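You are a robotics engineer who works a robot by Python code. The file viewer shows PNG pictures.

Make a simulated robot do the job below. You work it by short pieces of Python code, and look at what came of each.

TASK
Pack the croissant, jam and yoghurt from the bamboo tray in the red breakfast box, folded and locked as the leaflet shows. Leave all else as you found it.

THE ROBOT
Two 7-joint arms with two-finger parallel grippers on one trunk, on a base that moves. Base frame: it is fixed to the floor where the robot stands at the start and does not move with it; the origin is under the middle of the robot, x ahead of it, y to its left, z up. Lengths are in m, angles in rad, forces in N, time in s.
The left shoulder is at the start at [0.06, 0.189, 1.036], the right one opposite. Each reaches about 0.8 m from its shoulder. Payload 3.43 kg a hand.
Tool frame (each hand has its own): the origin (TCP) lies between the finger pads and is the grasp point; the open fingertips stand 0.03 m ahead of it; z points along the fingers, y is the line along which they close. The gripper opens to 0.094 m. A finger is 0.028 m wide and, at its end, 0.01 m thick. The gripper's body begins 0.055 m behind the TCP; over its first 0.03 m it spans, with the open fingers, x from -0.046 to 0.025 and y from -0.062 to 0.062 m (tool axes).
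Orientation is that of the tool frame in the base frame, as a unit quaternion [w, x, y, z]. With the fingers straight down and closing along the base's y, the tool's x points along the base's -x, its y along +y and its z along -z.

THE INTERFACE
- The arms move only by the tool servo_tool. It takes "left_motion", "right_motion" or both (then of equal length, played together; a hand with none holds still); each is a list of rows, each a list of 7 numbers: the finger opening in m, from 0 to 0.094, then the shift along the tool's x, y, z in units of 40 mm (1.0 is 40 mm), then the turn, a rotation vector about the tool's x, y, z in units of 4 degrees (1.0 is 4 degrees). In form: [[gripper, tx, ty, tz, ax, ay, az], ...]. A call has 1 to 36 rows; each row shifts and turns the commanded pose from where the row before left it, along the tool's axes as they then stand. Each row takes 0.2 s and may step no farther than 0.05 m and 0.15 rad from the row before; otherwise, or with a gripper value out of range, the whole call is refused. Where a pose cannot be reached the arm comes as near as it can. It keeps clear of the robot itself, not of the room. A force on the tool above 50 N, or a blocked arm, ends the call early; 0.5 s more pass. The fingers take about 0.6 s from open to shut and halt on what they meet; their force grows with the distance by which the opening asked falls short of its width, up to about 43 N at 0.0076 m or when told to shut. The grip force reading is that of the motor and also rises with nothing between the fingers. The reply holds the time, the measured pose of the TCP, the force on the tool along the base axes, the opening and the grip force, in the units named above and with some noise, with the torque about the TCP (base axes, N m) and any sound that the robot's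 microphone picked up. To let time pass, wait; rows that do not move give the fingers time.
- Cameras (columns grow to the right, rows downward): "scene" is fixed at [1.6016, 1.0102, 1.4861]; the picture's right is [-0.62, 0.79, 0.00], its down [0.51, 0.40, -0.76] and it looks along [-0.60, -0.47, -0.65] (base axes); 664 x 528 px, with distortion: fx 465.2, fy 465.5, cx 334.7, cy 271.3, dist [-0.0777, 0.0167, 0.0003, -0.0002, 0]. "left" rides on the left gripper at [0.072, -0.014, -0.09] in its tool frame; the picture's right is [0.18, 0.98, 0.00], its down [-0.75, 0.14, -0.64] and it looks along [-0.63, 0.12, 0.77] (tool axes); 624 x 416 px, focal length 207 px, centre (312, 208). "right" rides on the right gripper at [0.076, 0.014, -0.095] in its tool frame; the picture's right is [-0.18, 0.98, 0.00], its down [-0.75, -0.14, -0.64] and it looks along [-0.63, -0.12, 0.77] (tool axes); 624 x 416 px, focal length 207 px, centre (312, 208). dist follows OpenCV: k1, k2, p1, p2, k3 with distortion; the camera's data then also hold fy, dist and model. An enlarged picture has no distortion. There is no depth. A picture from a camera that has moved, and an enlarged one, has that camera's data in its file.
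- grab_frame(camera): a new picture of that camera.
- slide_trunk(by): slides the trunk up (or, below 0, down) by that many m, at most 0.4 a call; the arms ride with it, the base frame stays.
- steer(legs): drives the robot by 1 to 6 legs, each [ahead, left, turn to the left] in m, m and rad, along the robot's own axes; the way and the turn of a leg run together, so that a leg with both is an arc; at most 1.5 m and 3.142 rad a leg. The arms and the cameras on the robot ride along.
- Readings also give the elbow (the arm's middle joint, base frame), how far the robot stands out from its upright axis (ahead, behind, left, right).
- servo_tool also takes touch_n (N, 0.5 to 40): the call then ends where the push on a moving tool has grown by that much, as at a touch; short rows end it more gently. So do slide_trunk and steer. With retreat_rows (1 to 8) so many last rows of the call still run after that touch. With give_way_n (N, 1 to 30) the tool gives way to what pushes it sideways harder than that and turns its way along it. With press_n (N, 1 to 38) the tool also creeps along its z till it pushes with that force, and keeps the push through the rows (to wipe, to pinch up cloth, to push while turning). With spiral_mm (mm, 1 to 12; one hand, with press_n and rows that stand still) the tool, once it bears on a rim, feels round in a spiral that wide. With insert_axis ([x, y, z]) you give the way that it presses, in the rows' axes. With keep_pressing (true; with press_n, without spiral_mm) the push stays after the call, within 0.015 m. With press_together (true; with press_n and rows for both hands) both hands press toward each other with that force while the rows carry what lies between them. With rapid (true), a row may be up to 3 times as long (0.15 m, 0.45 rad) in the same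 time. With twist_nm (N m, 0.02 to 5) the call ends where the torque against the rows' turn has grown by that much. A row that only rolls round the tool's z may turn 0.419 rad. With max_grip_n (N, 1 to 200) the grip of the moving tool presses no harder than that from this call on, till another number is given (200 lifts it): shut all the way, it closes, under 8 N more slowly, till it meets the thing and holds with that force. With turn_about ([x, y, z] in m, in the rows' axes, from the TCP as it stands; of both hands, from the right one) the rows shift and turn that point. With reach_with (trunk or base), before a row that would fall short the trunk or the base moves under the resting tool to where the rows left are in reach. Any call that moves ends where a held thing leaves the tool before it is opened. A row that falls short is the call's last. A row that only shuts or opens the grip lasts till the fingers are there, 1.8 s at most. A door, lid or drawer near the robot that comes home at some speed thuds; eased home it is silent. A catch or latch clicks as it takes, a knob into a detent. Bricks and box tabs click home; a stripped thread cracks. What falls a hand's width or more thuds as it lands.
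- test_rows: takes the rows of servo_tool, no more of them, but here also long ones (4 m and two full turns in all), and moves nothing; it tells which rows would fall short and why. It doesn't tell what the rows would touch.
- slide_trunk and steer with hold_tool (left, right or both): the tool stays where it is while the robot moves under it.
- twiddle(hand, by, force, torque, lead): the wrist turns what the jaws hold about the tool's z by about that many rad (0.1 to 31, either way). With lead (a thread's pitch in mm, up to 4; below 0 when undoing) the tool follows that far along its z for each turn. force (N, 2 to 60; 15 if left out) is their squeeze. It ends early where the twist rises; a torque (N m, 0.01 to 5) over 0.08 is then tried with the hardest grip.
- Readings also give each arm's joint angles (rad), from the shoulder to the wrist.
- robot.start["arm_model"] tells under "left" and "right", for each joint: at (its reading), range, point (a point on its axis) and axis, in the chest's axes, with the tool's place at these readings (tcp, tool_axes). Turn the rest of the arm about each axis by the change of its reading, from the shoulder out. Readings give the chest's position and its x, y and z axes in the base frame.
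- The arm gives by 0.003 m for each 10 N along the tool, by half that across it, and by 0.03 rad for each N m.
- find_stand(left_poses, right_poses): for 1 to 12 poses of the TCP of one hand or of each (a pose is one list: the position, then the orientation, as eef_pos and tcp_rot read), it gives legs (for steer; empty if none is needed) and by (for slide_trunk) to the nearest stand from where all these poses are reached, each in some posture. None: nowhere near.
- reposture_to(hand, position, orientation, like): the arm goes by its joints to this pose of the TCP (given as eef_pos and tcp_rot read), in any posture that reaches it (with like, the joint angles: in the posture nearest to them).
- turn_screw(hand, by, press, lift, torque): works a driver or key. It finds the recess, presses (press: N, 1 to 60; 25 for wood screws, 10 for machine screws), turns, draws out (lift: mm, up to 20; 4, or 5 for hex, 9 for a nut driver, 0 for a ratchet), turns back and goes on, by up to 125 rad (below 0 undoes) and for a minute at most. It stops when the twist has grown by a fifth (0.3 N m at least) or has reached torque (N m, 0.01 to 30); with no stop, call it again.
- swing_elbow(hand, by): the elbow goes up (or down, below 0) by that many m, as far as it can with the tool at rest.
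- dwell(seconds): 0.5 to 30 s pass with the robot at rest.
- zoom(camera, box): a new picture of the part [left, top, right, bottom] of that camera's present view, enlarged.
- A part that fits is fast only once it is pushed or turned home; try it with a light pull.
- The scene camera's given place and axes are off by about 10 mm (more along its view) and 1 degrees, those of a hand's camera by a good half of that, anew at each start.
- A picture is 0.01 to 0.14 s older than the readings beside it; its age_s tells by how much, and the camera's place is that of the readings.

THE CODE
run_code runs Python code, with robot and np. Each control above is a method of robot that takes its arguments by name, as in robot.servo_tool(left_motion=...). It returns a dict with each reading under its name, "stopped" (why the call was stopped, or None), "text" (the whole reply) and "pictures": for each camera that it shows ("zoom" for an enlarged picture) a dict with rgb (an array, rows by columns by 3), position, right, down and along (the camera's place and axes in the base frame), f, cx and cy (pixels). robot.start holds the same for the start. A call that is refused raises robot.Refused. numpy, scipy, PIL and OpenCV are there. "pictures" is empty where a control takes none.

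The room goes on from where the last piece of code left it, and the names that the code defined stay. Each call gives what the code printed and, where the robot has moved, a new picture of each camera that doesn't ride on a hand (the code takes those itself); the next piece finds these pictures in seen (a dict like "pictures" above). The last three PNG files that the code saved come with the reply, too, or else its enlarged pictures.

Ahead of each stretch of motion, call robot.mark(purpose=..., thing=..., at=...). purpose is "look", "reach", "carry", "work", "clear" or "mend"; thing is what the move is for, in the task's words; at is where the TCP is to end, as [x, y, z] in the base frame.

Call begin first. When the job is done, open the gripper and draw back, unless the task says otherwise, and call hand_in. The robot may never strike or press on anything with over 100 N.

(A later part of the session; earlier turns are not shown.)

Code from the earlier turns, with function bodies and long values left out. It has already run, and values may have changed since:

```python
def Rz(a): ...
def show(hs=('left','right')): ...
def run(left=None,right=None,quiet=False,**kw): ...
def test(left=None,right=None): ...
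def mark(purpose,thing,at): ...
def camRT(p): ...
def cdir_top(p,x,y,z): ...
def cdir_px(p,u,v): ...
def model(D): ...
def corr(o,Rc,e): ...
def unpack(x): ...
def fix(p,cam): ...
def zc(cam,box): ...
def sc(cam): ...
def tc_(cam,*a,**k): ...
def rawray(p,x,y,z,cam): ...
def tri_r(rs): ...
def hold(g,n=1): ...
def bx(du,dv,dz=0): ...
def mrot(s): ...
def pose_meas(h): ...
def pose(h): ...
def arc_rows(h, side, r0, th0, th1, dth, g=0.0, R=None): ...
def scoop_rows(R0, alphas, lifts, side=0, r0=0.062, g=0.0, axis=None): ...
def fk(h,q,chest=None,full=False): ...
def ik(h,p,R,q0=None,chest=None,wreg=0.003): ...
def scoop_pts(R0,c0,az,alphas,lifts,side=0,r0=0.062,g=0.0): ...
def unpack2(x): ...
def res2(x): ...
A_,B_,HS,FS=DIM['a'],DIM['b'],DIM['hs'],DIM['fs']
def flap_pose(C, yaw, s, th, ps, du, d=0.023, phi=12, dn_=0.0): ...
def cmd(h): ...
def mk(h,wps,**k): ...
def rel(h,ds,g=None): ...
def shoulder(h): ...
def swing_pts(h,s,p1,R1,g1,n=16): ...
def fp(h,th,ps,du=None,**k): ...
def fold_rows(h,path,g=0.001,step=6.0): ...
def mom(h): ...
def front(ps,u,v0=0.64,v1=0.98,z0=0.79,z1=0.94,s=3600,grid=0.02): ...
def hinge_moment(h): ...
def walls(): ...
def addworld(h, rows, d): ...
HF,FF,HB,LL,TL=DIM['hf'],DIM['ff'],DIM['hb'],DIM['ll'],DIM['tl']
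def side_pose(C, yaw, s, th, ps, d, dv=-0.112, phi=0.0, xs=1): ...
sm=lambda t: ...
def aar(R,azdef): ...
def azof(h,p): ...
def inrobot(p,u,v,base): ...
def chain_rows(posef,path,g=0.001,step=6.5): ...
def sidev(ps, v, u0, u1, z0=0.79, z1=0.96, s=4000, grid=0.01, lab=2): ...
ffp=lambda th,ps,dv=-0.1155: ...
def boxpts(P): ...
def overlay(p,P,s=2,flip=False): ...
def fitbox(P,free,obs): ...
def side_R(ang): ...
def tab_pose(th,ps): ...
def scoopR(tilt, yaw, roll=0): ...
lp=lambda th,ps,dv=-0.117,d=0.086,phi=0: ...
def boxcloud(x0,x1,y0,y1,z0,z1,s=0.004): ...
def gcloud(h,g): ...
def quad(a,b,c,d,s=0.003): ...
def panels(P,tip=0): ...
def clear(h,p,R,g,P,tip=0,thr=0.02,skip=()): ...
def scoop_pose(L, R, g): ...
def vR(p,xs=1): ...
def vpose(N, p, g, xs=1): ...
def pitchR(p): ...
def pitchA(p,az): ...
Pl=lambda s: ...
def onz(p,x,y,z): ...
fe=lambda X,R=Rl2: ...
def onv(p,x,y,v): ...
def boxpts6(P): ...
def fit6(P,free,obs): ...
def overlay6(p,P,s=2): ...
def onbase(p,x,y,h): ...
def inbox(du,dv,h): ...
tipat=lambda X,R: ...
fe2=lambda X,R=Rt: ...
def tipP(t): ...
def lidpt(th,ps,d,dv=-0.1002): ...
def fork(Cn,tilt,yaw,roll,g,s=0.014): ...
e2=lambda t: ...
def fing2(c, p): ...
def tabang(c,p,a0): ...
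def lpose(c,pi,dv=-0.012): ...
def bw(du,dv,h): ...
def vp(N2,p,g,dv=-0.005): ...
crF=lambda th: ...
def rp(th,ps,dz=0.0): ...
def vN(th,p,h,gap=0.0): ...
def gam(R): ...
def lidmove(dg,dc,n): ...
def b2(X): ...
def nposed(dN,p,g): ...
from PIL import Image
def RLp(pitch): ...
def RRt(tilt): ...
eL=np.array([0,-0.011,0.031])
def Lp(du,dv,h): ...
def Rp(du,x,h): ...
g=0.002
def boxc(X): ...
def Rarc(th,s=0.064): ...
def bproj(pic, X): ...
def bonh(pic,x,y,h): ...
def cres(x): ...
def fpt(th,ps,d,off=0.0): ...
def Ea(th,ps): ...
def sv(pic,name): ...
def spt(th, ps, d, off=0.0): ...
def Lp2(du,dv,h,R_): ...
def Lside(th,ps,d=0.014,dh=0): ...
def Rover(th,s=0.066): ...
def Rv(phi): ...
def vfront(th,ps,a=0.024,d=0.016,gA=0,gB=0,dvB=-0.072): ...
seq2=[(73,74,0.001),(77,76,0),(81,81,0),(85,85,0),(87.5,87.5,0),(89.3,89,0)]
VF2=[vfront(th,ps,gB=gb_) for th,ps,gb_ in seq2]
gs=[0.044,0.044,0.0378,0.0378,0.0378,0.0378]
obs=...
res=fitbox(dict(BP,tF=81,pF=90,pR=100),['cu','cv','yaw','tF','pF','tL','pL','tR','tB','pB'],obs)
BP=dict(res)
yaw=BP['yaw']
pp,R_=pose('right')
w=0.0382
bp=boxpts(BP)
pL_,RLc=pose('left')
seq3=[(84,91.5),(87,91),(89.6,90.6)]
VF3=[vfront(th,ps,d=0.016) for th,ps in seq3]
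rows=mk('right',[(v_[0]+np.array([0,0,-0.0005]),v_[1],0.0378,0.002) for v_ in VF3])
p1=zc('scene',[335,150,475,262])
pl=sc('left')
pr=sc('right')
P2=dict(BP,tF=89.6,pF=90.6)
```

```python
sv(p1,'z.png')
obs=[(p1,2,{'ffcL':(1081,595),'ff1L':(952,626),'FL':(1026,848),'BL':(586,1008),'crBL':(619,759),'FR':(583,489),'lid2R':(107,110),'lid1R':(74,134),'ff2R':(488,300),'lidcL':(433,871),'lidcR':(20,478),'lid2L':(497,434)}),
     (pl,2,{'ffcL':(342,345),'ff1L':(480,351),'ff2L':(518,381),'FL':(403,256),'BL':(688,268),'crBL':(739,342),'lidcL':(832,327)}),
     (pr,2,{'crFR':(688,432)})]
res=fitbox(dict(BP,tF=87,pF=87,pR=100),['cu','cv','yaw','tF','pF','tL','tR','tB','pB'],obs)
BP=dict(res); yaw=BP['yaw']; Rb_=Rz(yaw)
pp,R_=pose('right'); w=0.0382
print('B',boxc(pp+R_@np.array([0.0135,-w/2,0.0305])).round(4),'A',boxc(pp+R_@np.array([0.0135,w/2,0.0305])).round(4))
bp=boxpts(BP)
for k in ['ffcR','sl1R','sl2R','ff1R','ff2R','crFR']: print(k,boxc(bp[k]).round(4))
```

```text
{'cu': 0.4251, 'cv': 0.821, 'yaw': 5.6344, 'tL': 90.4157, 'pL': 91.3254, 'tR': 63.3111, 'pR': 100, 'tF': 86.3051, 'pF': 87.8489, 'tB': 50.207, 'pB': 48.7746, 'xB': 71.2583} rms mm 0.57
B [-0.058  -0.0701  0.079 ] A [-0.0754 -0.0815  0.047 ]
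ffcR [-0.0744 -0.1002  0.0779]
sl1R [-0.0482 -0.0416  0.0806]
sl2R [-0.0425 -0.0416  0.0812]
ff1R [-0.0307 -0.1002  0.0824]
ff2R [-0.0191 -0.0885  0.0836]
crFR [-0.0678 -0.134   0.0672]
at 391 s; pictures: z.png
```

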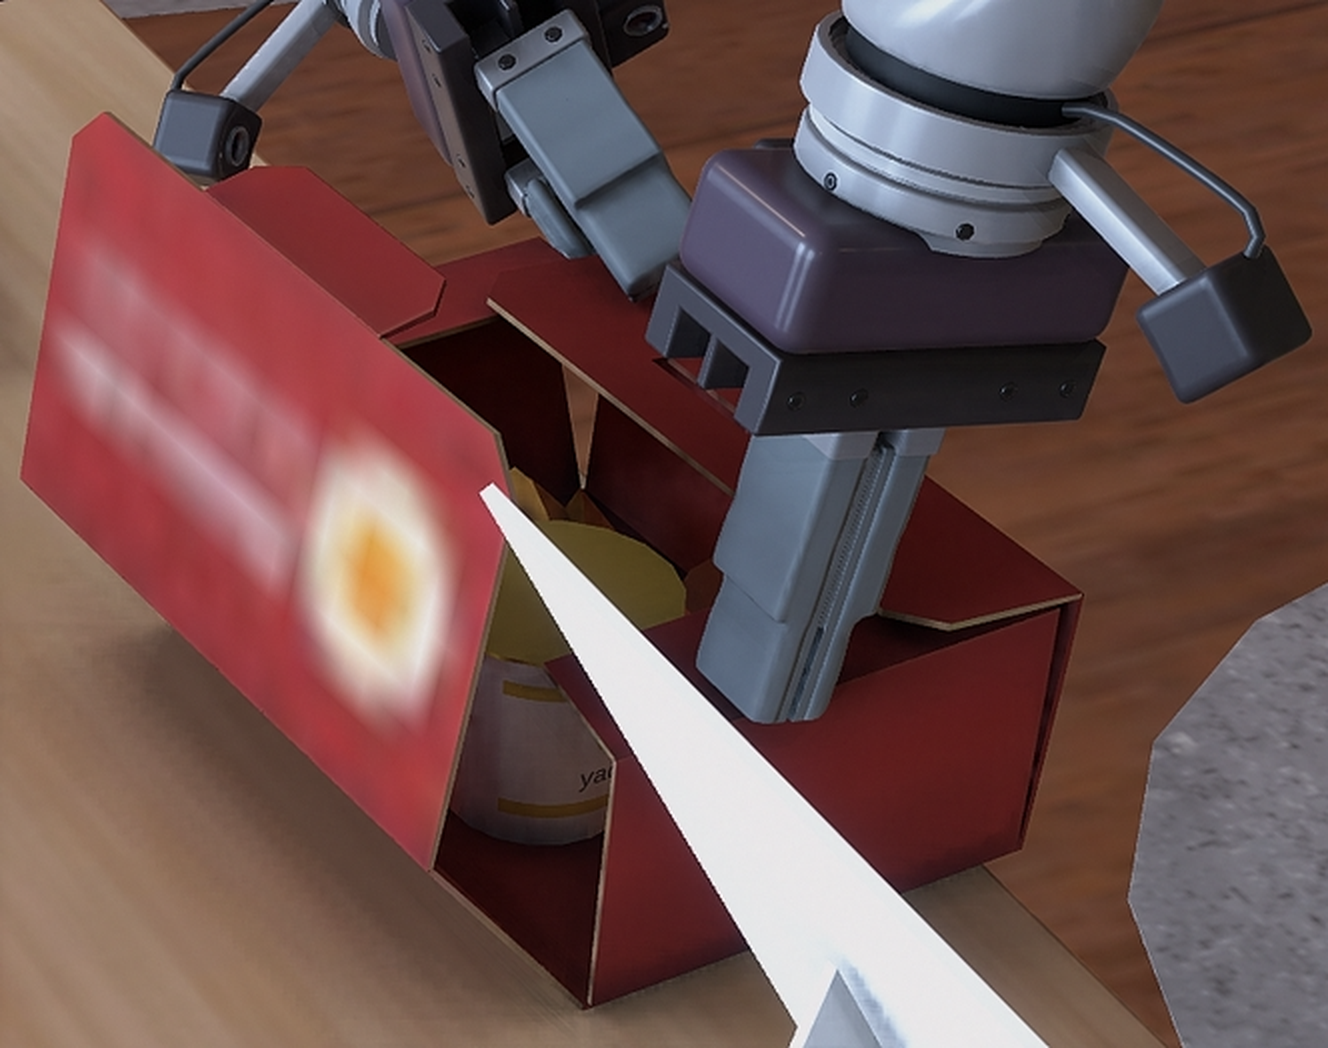

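```python
pR_,RRc=pose('right')
t1=pR_+np.array([0.0005,0,-0.002]); t2=t1+Rb_@np.array([0.003,0,-0.0006])
mark('work','slotted flap of the red breakfast box',t2)
r=run(right=mk('right',[(t1,RRc,0.0378,0.001),(t2,RRc,0.0378,0.0012)])+hold(0.0378,2),touch_n=10)
p1=zc('scene',[335,150,475,262]); pl=sc('left'); pr=sc('right')
sv(p1,'z.png'); sv(pl,'l.png'); sv(pr,'r.png')
show()
```

```text
right p [0.3597 0.7112 0.879 ] z [-0.078  0.935 -0.345] y [-0.429 -0.344 -0.835] F [-1.4 -0.3  4.3] w 0.0382 gf 2.4 q [0.12, 0.974, 0.941, 0.691, -1.923, -1.37, -0.562] elb [0.211 0.54  1.164]
t 392.8 base [-0.1139  0.7584] -0.003 chest z 1.1615 stopped None
  >> right joints allow a turn about the tool's z of: [3.665, -2.618]
left p [0.4325 0.9174 0.9075] z [ 0.207  0.004 -0.978] y [0.978 0.034 0.207] F [-0.3 -0.7  4.5] w 0.0005 gf 0.0 q [-0.075, 1.052, -0.223, 1.772, -0.056, 0.333, -1.41] elb [0.217 0.929 1.322]
right p [0.3597 0.7112 0.879 ] z [-0.078  0.935 -0.345] y [-0.429 -0.344 -0.835] F [-1.4 -0.3  4.3] w 0.0382 gf 2.4 q [0.12, 0.974, 0.941, 0.691, -1.923, -1.37, -0.562] elb [0.211 0.54  1.164]
t 392.8 base [-0.1139  0.7584] -0.003 chest z 1.1615 stopped None
at 393 s; pictures: scene, z.png, l.png, r.png
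```

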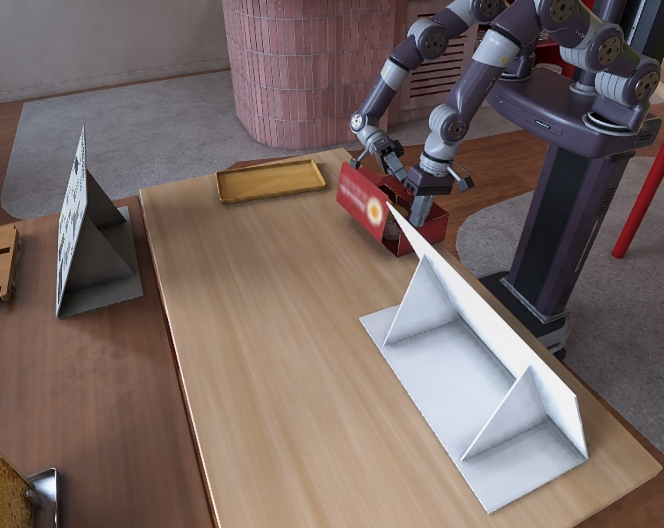

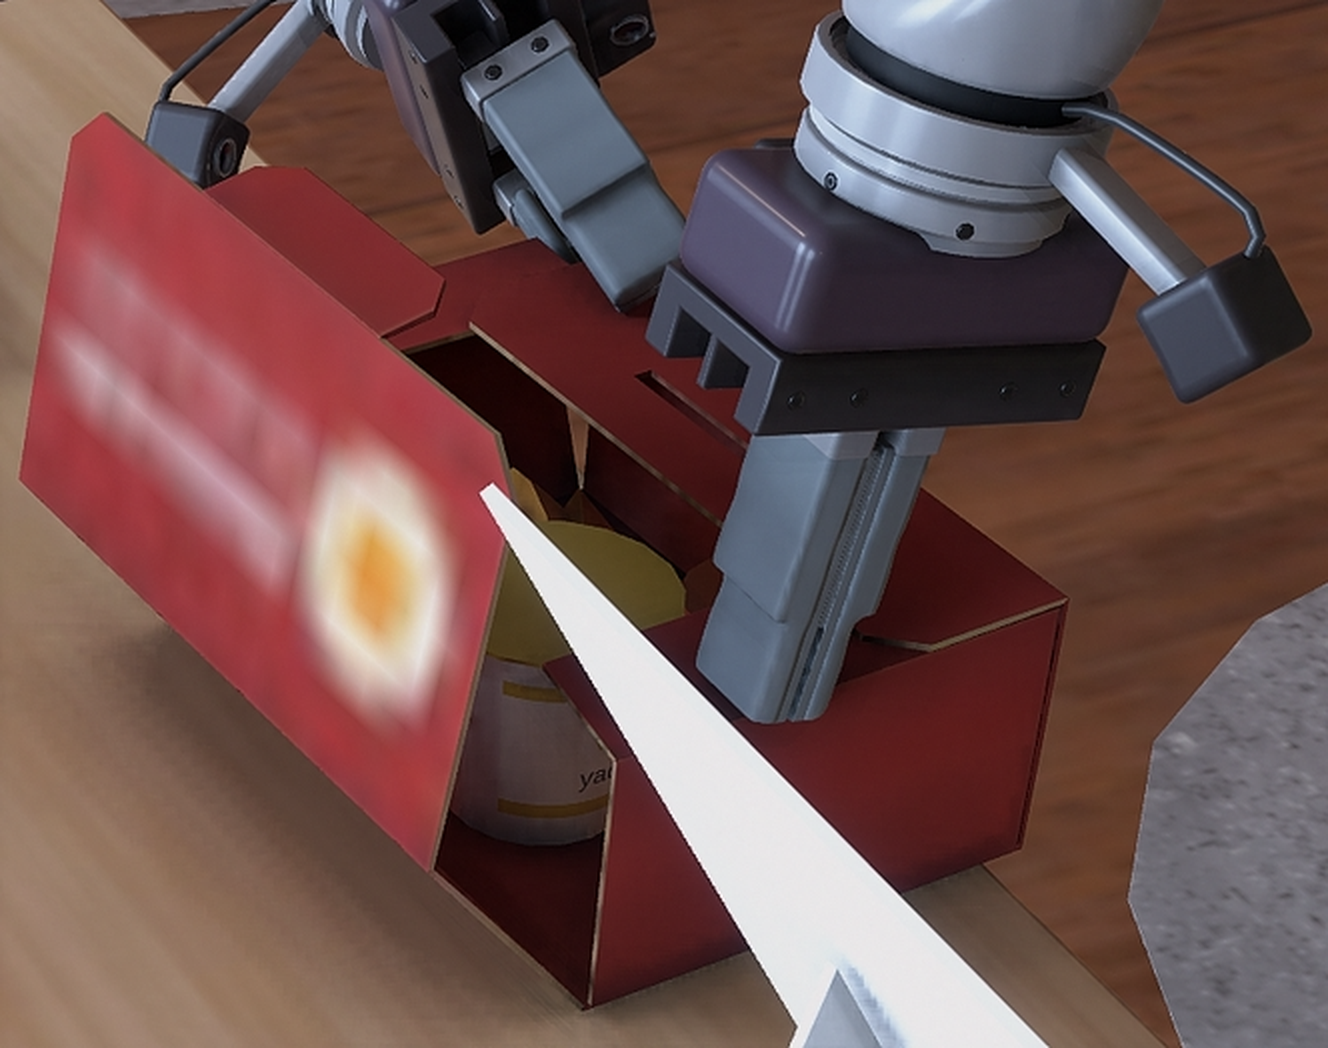

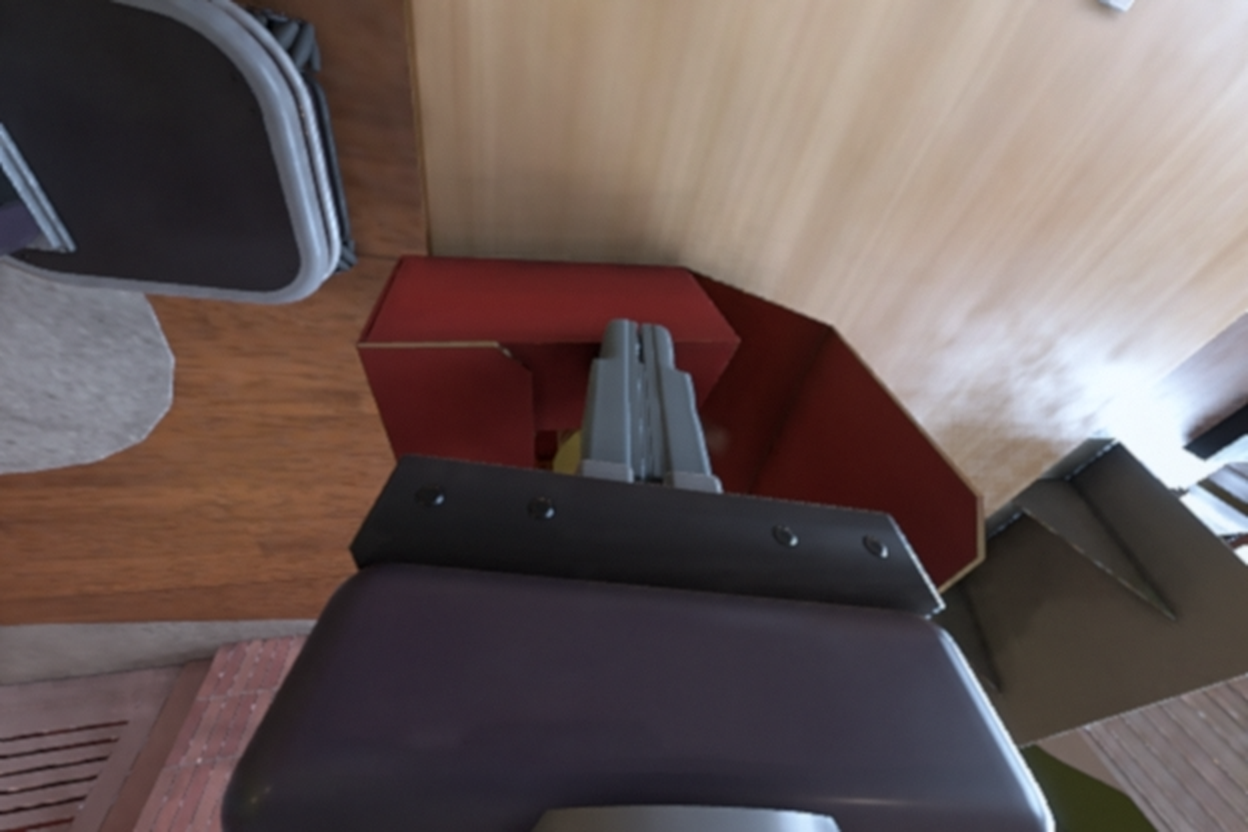

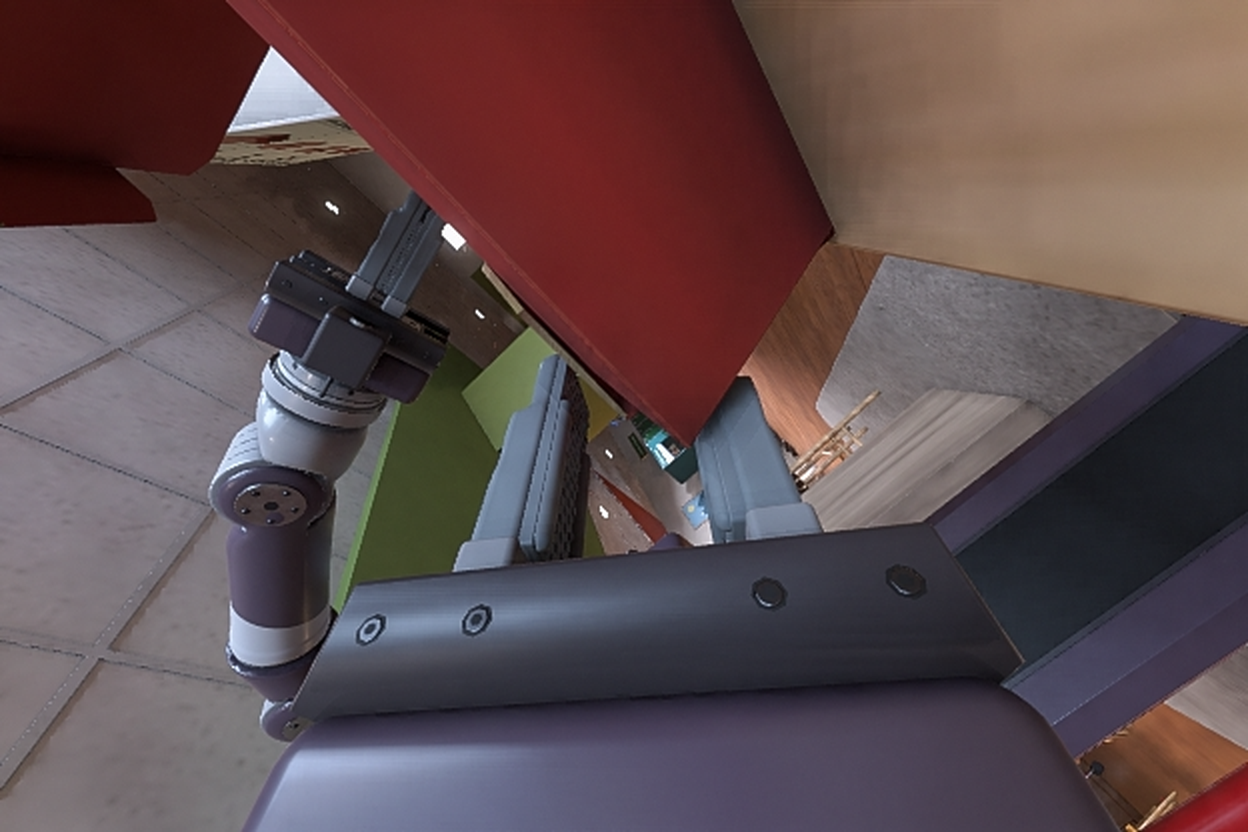

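```python
obs=[(p1,2,{'ffcL':(1067,601),'ff1L':(934,647),'FL':(1024,848),'BL':(586,1008),'crBL':(619,759),'FR':(582,489),'lid2R':(106,112),'lid1R':(73,135),'ff2R':(470,324),'lidcL':(433,871),'lidcR':(20,478),'lid2L':(498,434)}),
     (pl,2,{'ffcL':(359,344),'ff1L':(499,345),'ff2L':(532,372),'FL':(403,256),'BL':(688,268),'crBL':(739,342),'lidcL':(832,327)}),
     (pr,2,{'crFR':(693,445)})]
res=fitbox(dict(BP,tF=89,pF=90,pR=103),['cu','cv','yaw','tF','pF','tL','tR','tB','pB'],obs)
BP=dict(res); yaw=BP['yaw']; Rb_=Rz(yaw)
def lpt(th,ps,d,off=0.0):
    a=np.radians(th); b=np.radians(th+ps)
    return np.array([A_+HB*np.cos(a)+d*np.cos(b)+off*np.sin(b), HB*np.sin(a)+d*np.sin(b)-off*np.cos(b)])
dvl=0.01
def LE(du,h,pitch,dv=None):
    R_=RLp(pitch); return (bw(du,dvl if dv is None else dv,h)-R_@eL,R_,g)
pp,R_=pose('left'); print(boxc(pp+R_@eL))
w5=[(pp+np.array([0,0,0.004]),R_,g,0.002),(pp+np.array([0,0,0.02]),R_,g,0.01),LE(0.035,0.16,15,0.07)+(0.035,),LE(0.07,0.192,18,0.035)+(0.03,),LE(0.115,0.192,18,0.012)+(0.025,),LE(0.126,0.172,17)+(0.015,),LE(0.124,0.147,16)+(0.015,)]
w6=[LE(du,h,pt)+(0.005,) for du,h,pt in [(0.10,0.143,16),(0.080,0.136,17),(0.069,0.127,19),(0.0667,0.108,22),(0.072,0.094,24)]]
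rows=mk('left',w5); print(len(rows)); test(left=mk('left',w5+[x[:3]+(0.03,) for x in w6]))
for pp_,R_,_,_ in w5[1:]: print(pp_.round(3),clear('left',pp_,R_,g,BP,thr=0.02))
```

```text
{'cu': 0.4252, 'cv': 0.821, 'yaw': 5.6745, 'tL': 90.4787, 'pL': 91.3254, 'tR': 62.4157, 'pR': 103, 'tF': 89.9506, 'pF': 90.3628, 'tB': 50.1745, 'pB': 48.8026, 'xB': 71.2583} rms mm 0.58
[0.0124 0.0954 0.0737]
17
every row is in reach
[0.432 0.917 0.928] [('f-', 'wallL', 0.0194), ('f-', 'flapL', 0.0194)]
[0.456 0.894 0.994] []
[0.492 0.863 1.026] []
[0.539 0.844 1.026] []
[0.551 0.844 1.006] []
[0.55  0.843 0.981] [('f-', 'lid', 0.0073), ('f-', 'tab', 0.0073)]
at 393 s; pictures: scene
```

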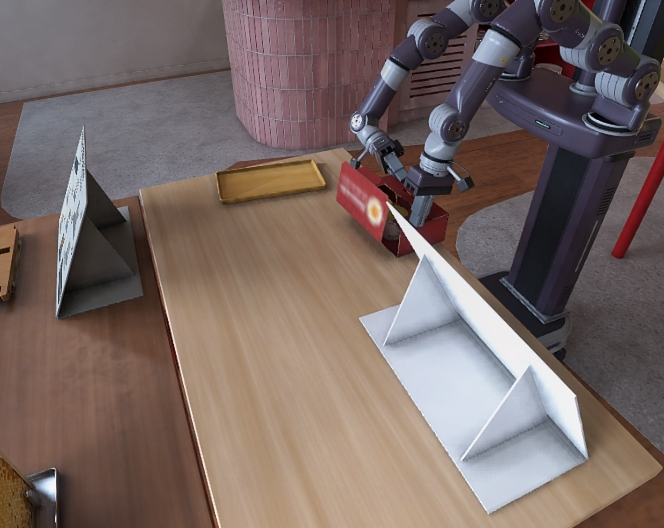

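```python
mark('reach','lid of the red breakfast box',w5[-1][0])
r=run(left=rows)
pp,R_=pose('left'); print('E',boxc(pp+R_@eL).round(4))
p1=zc('scene',[325,150,465,262]); pl=sc('left')
Image.fromarray(overlay(p1,BP)).save('z.png'); sv(pl,'l.png')
show()
```

```text
left p [0.5483 0.843  0.9804] z [ 0.275  0.029 -0.961] y [0.956 0.097 0.277] F [-0.7 -0.5  0.7] w 0.0006 gf 0.0 q [-0.206, 1.279, -0.318, 1.079, -0.115, 0.834, -1.197] elb [0.235 0.888 1.271]
t 396.7 base [-0.1139  0.7584] -0.003 chest z 1.1615 stopped None
  >> left joints allow a turn about the tool's z of: [1.745, -4.189]
E [0.1226 0.0098 0.1463]
left p [0.5483 0.843  0.9804] z [ 0.275  0.029 -0.961] y [0.956 0.097 0.277] F [-0.7 -0.5  0.7] w 0.0006 gf 0.0 q [-0.206, 1.279, -0.318, 1.079, -0.115, 0.834, -1.197] elb [0.235 0.888 1.271]
right p [0.3604 0.7118 0.8784] z [-0.079  0.938 -0.338] y [-0.429 -0.338 -0.838] F [-0.8 -0.1  4.5] w 0.0384 gf 2.5 q [0.12, 0.976, 0.941, 0.689, -1.922, -1.374, -0.565] elb [0.211 0.54  1.164]
t 396.7 base [-0.1139  0.7584] -0.003 chest z 1.1615 stopped None
at 397 s; pictures: scene, z.png, l.png
```

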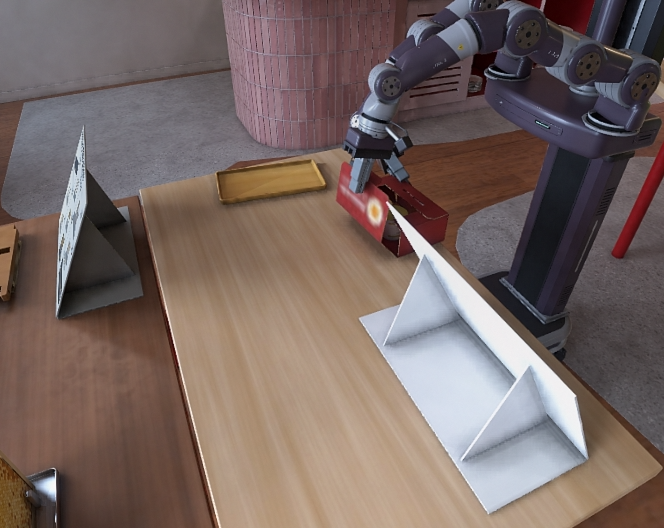

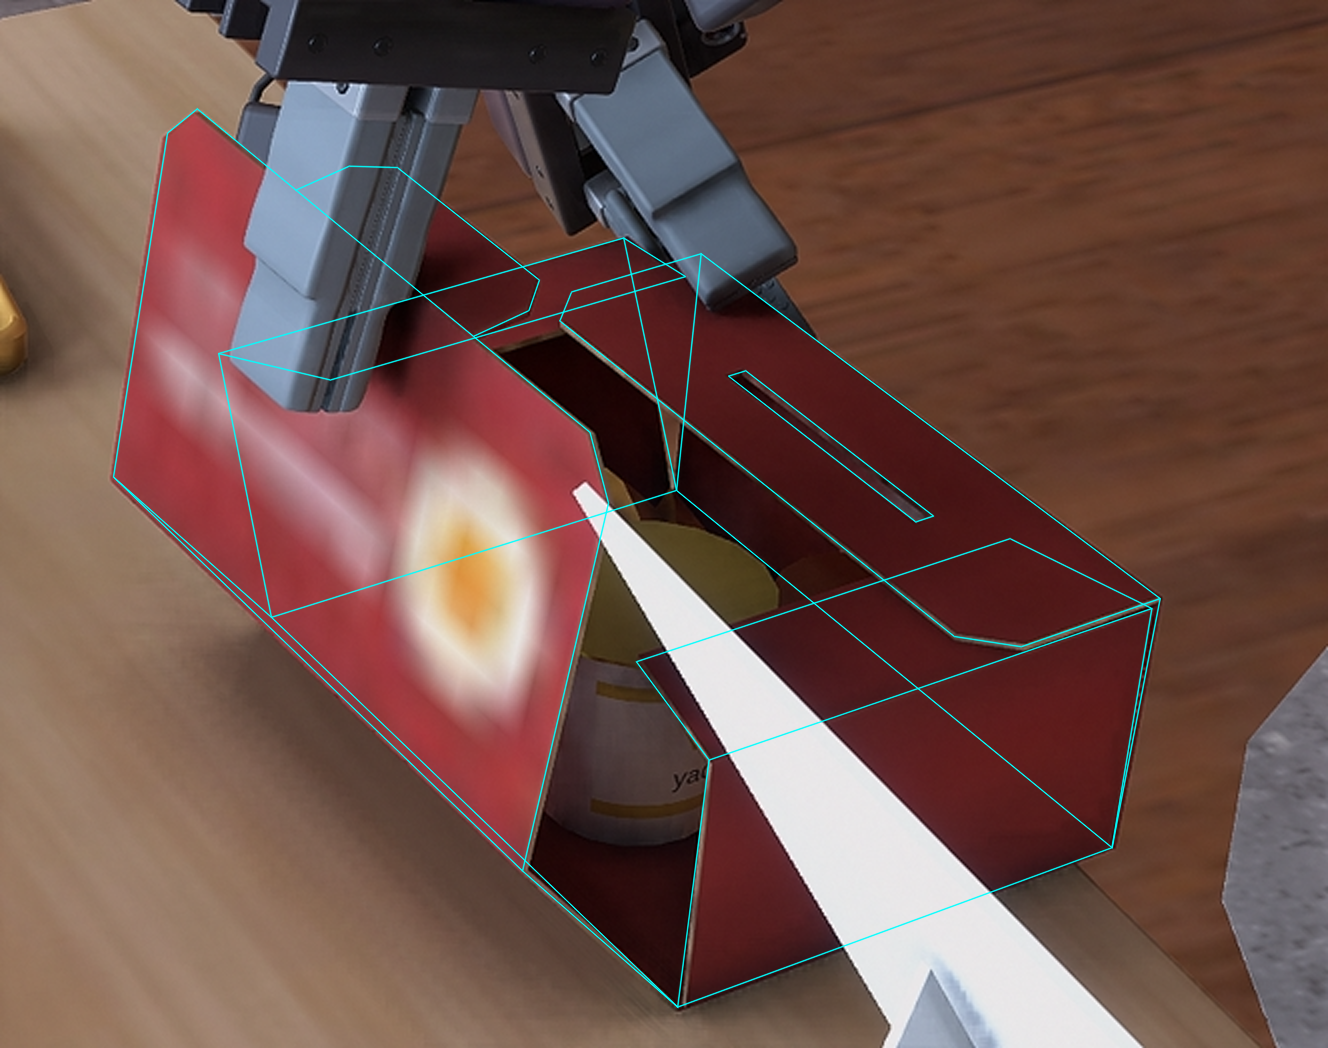

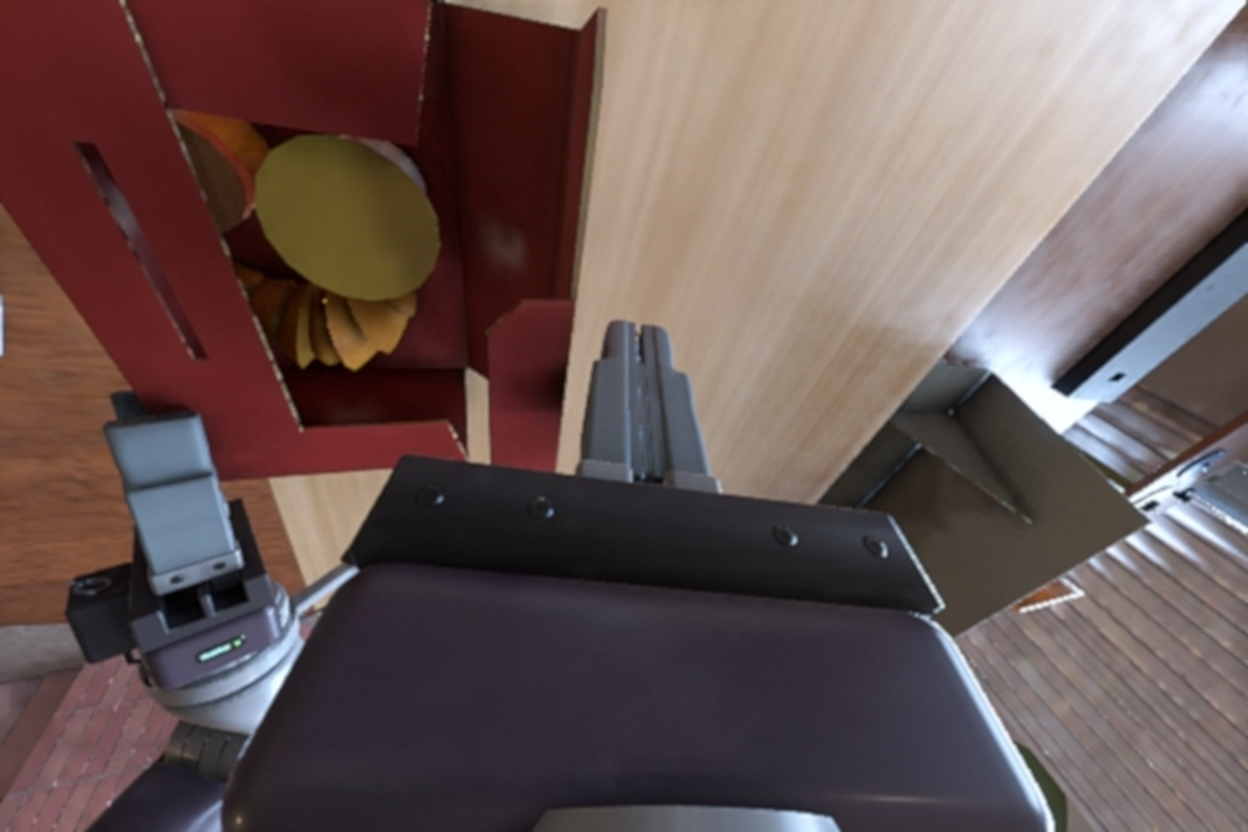

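```python
mark('work','lid of the red breakfast box',w6[3][0])
rows=mk('left',[x[:3]+(0.007,) for x in w6[:4]]); print(len(rows))
r=run(left=rows)
pp,R_=pose('left'); print('E',boxc(pp+R_@eL).round(4))
p1=zc('scene',[325,150,465,262]); pl=sc('left')
sv(p1,'z.png'); sv(pl,'l.png')
show()
```

```text
14
left p [0.489  0.8378 0.9431] z [ 0.366  0.035 -0.93 ] y [0.926 0.091 0.367] F [ 0.4 -1.5  1.2] w 0.0006 gf 0.1 q [-0.25, 1.063, -0.195, 1.559, -0.346, 0.379, -0.923] elb [0.217 0.879 1.312]
t 400.0 base [-0.1139  0.7584] -0.003 chest z 1.1615 stopped None
  >> left joints allow a turn about the tool's z of: [2.094, -3.84]
E [0.0663 0.0104 0.109 ]
left p [0.489  0.8378 0.9431] z [ 0.366  0.035 -0.93 ] y [0.926 0.091 0.367] F [ 0.4 -1.5  1.2] w 0.0006 gf 0.1 q [-0.25, 1.063, -0.195, 1.559, -0.346, 0.379, -0.923] elb [0.217 0.879 1.312]
right p [0.3604 0.7117 0.8784] z [-0.078  0.938 -0.338] y [-0.428 -0.338 -0.838] F [-2.3  1.1  4.6] w 0.0384 gf 2.9 q [0.12, 0.977, 0.939, 0.689, -1.92, -1.374, -0.565] elb [0.208 0.542 1.163]
t 400.0 base [-0.1139  0.7584] -0.003 chest z 1.1615 stopped None
at 400 s; pictures: scene, z.png, l.png
```

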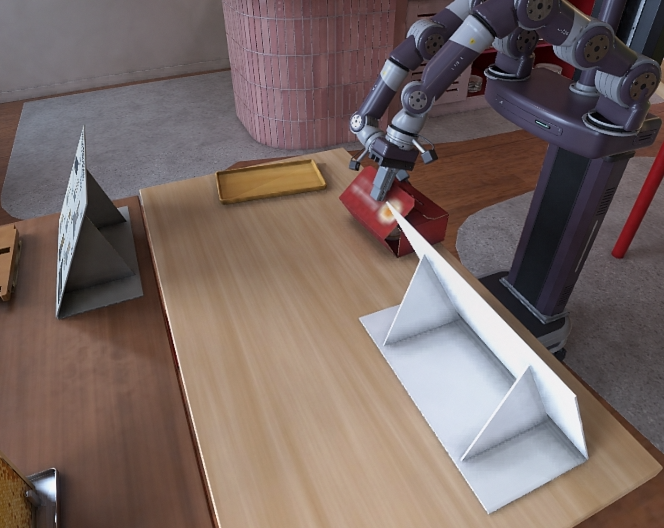

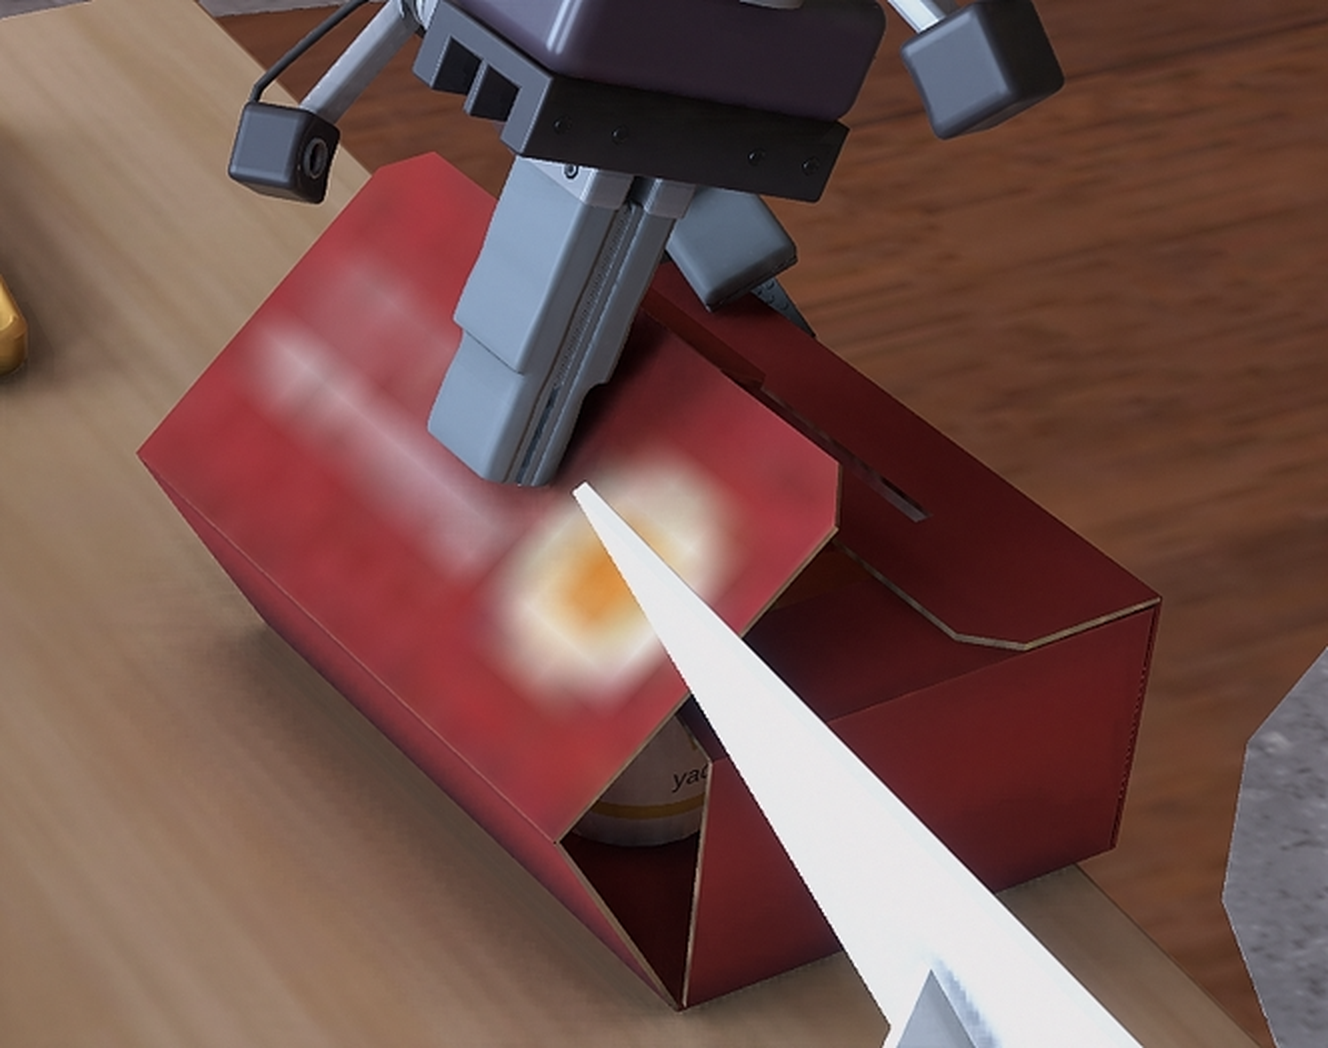

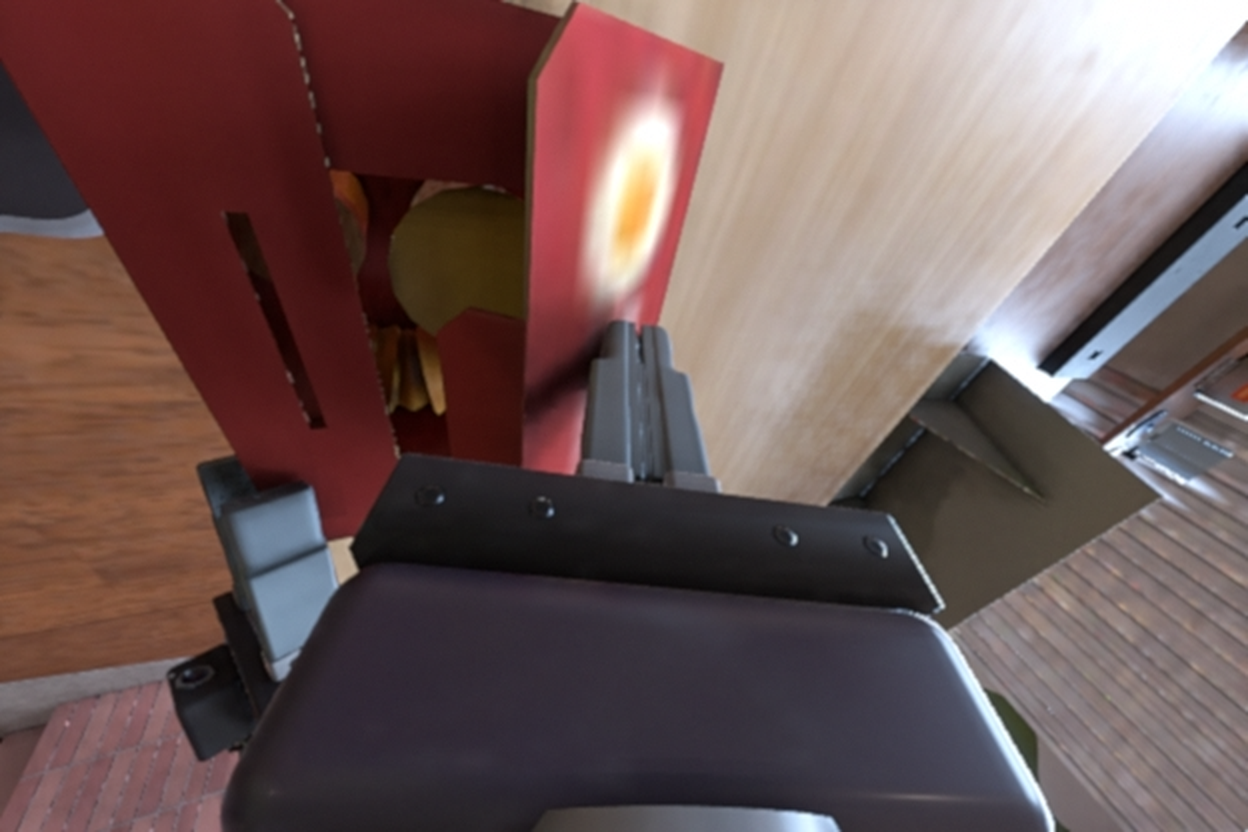

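```python
def lidstate(obs,free=('tB','pB')):
    res=fitbox(BP,list(free),obs); BP.update({k:res[k] for k in free})
    pp,R_=pose('left'); E=boxc(pp+R_@eL)[[0,2]]
    C=lpt(BP['tB'],BP['pB'],0); b=np.radians(BP['tB']+BP['pB'])
    e=np.array([np.cos(b),np.sin(b)]); n=np.array([np.sin(b),-np.cos(b)])
    bp=boxpts(BP)
    print('E',E.round(4),'d',round((E-C)@e,4),'off',round((E-C)@n,4),'root',boxc(bp['tabrL'])[[0,2]].round(4),'tabtip',boxc(bp['tabtL'])[[0,2]].round(4),'slot',boxc(bp['sl1L'])[[0,2]].round(4),boxc(bp['sl2L'])[[0,2]].round(4))
    return (E-C)@e,(E-C)@n
BP.update(tB=58,pB=78)
lidstate([(p1,2,{'lidcR':(137,453),'lidcL':(555,842),'lid1L':(836,528),'lid2L':(838,464),'lid2R':(436,152),'lid1R':(381,167)}),(pl,2,{'lidcL':(722,64),'lid2L':(532,80),'tabsL':(469,308),'tabtL':(441,330)})],('tB','pB','xB'))
```

```text
{'cu': 0.4252, 'cv': 0.821, 'yaw': 5.6745, 'tL': 90.4787, 'pL': 91.3254, 'tR': 62.4157, 'pR': 103, 'tF': 89.9506, 'pF': 90.3628, 'tB': 56.9329, 'pB': 81.448, 'xB': 72.9705} rms mm 0.46
E [0.0663 0.109 ] d 0.0628 off 0.0002 root [0.0304 0.1406] tabtip [0.0099 0.1281] slot [-0.0431  0.0779] [-0.0374  0.0779]
at 400 s; pictures: none, as the robot has not moved
```

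```python
w7=[LE(du,h,pt)+(0.005,) for du,h,pt in [(0.072,0.096,24),(0.080,0.084,26),(0.087,0.076,28)]]
mark('work','lid of the red breakfast box',w7[-1][0])
r=run(left=mk('left',w7),touch_n=6)
p1=zc('scene',[325,150,465,262]); pl=sc('left')
sv(p1,'z.png'); sv(pl,'l.png')
```

```text
left p [0.5066 0.8389 0.91  ] z [ 0.466  0.048 -0.883] y [0.879 0.086 0.469] F [ 0.9 -0.4  1.8] w 0.0005 gf 0.1 q [-0.255, 1.129, -0.145, 1.524, -0.775, 0.237, -0.496] elb [0.228 0.874 1.29 ]
t 402.1 base [-0.1139  0.7584] -0.003 chest z 1.1615 stopped None
  >> left joints allow a turn about the tool's z of: [2.443, -3.84]
at 402 s; pictures: scene, z.png, l.png
```

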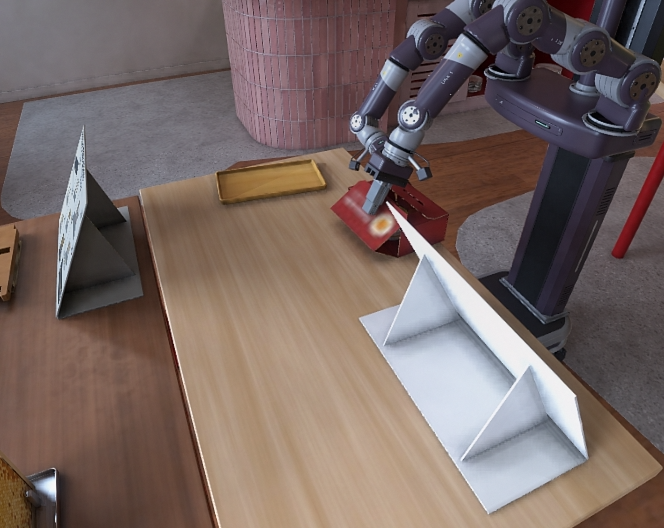

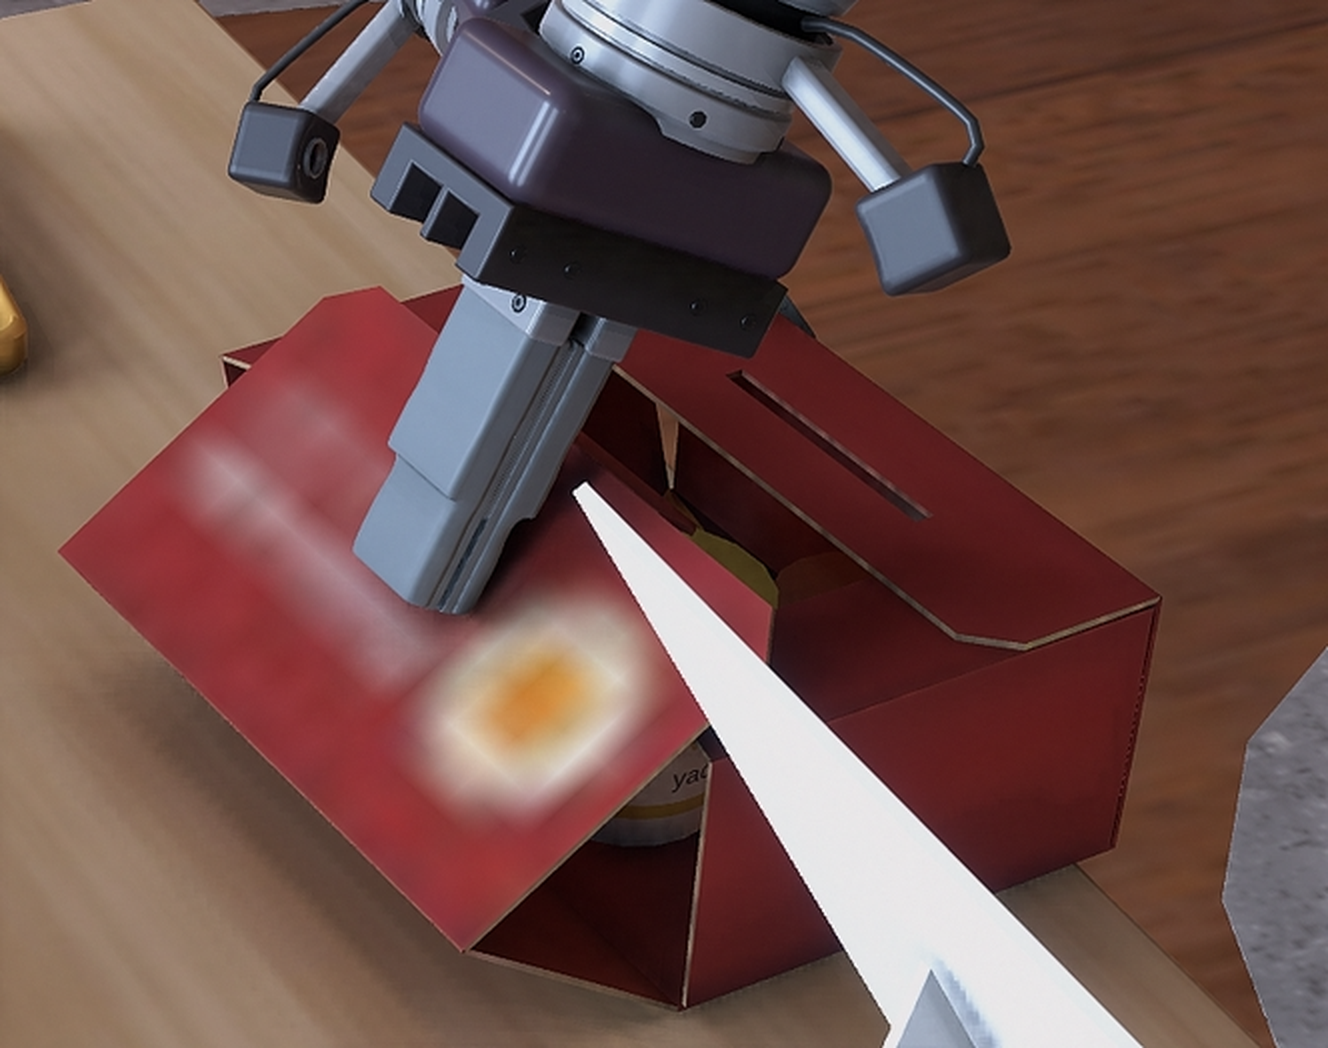

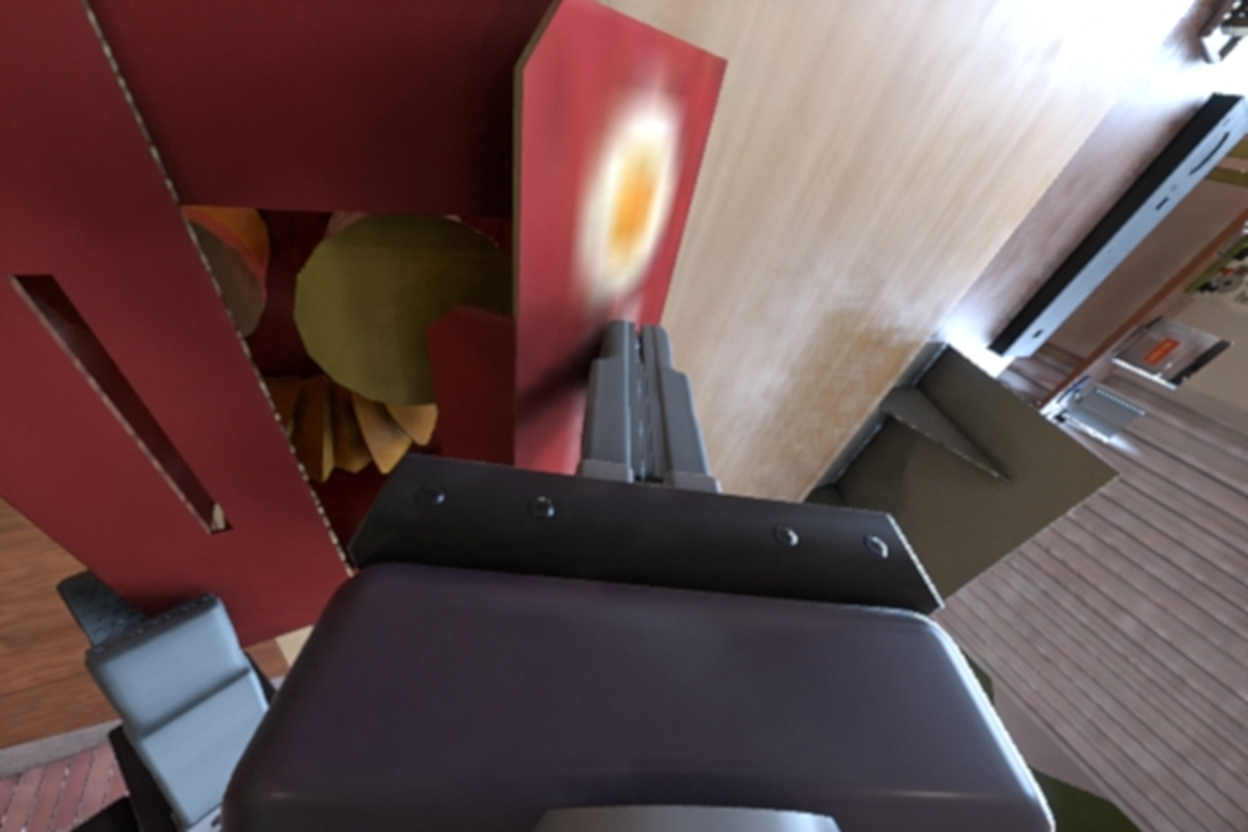

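```python
BP.update(tB=35,pB=110)
lidstate([(p1,2,{'lidcR':(59,551),'lidcL':(464,951),'lid2L':(774,605),'lid2R':(381,287),'lid1R':(327,296)}),(pl,2,{'lidcL':(726,60),'lid2L':(519,68),'tabsL':(459,304),'tabtL':(429,327)})],('tB','pB','xB'))
for th,ps in [(30,116),(28,120),(25,124),(22,127),(20,129)]:
    C=lpt(th,ps,0); b=np.radians(th+ps); hh=C[1]+(C[0]-0.0678)*np.tan(np.pi-b)
    bp=boxpts(dict(BP,tB=th,pB=ps))
    print(th,ps,'lid h at corner',round(hh,4),'E',lpt(th,ps,0.062,0.0002).round(4),'tabtip',boxc(bp['tabtL'])[[0,2]].round(4))
```

```text
{'cu': 0.4252, 'cv': 0.821, 'yaw': 5.6745, 'tL': 90.4787, 'pL': 91.3254, 'tR': 62.4157, 'pR': 103, 'tF': 89.9506, 'pF': 90.3628, 'tB': 32.6229, 'pB': 113.4223, 'xB': 75.985} rms mm 0.35
E [0.0876 0.0763] d 0.0593 off -0.0001 root [0.0451 0.105 ] tabtip [0.0273 0.0889] slot [-0.0431  0.0779] [-0.0374  0.0779]
30 116 lid h at corner 0.0879 E [0.0875 0.0749] tabtip [0.0292 0.0859]
28 120 lid h at corner 0.0828 E [0.0876 0.0706] tabtip [0.029  0.0796]
25 124 lid h at corner 0.0784 E [0.0889 0.066 ] tabtip [0.0302 0.0739]
22 127 lid h at corner 0.0756 E [0.0906 0.0621] tabtip [0.0319 0.07  ]
20 129 lid h at corner 0.0736 E [0.0916 0.0595] tabtip [0.0329 0.0674]
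at 402 s; pictures: none, as the robot has not moved
```

```python
dd=0.0593
def LS(th,ps,pitch=28,d=None,off=0.0):
    e=lpt(th,ps,dd if d is None else d,off); return LE(e[0],e[1],pitch)
w8=[LS(29,118)+(0.003,),LS(26.5,122)+(0.003,)]
mark('work','lid of the red breakfast box',w8[-1][0])
r=run(left=mk('left',w8),touch_n=6,quiet=True)
print(r['stopped'],r['left_contact_force'])
pp,R_=pose('left'); print('E',boxc(pp+R_@eL).round(4))
w9=[LS(th,ps)+(0.007,) for th,ps in [(32,114),(38,105),(43,96),(48,88),(56,79),(65,79.5),(73,80.5),(79,81.5)]]
rows=mk('left',w9); print(len(rows))
mark('work','lid of the red breakfast box',w9[-1][0])
r=run(left=rows)
p1=zc('scene',[335,150,475,262]); pl=sc('left')
Image.fromarray(overlay(p1,dict(BP,tB=79,pB=81.5))).save('z.png'); sv(pl,'l.png')
show()
```

```text
>> left joints allow a turn about the tool's z of: [2.443, -3.84]
None [-0.2, 0.0, 1.1]
E [0.09   0.0103 0.0673]
18
left p [0.4481 0.8345 0.9316] z [ 0.467  0.047 -0.883] y [0.879 0.085 0.469] F [-0.  -0.1 -0.1] w 0.0006 gf 0.1 q [-0.298, 0.855, 0.075, 1.707, -1.312, 0.19, 0.093] elb [0.199 0.87  1.338]
t 407.3 base [-0.1139  0.7584] -0.003 chest z 1.1614 stopped None
  >> left joints allow a turn about the tool's z of: [3.142, -3.84]
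left p [0.4481 0.8345 0.9316] z [ 0.467  0.047 -0.883] y [0.879 0.085 0.469] F [-0.  -0.1 -0.1] w 0.0006 gf 0.1 q [-0.298, 0.855, 0.075, 1.707, -1.312, 0.19, 0.093] elb [0.199 0.87  1.338]
right p [0.3606 0.7116 0.8784] z [-0.077  0.938 -0.338] y [-0.428 -0.338 -0.839] F [ 0.3 -0.2  5.7] w 0.0384 gf 3.0 q [0.12, 0.977, 0.939, 0.688, -1.92, -1.374, -0.565] elb [0.21  0.54  1.164]
t 407.3 base [-0.1139  0.7584] -0.003 chest z 1.1614 stopped None
at 407 s; pictures: scene, z.png, l.png
```

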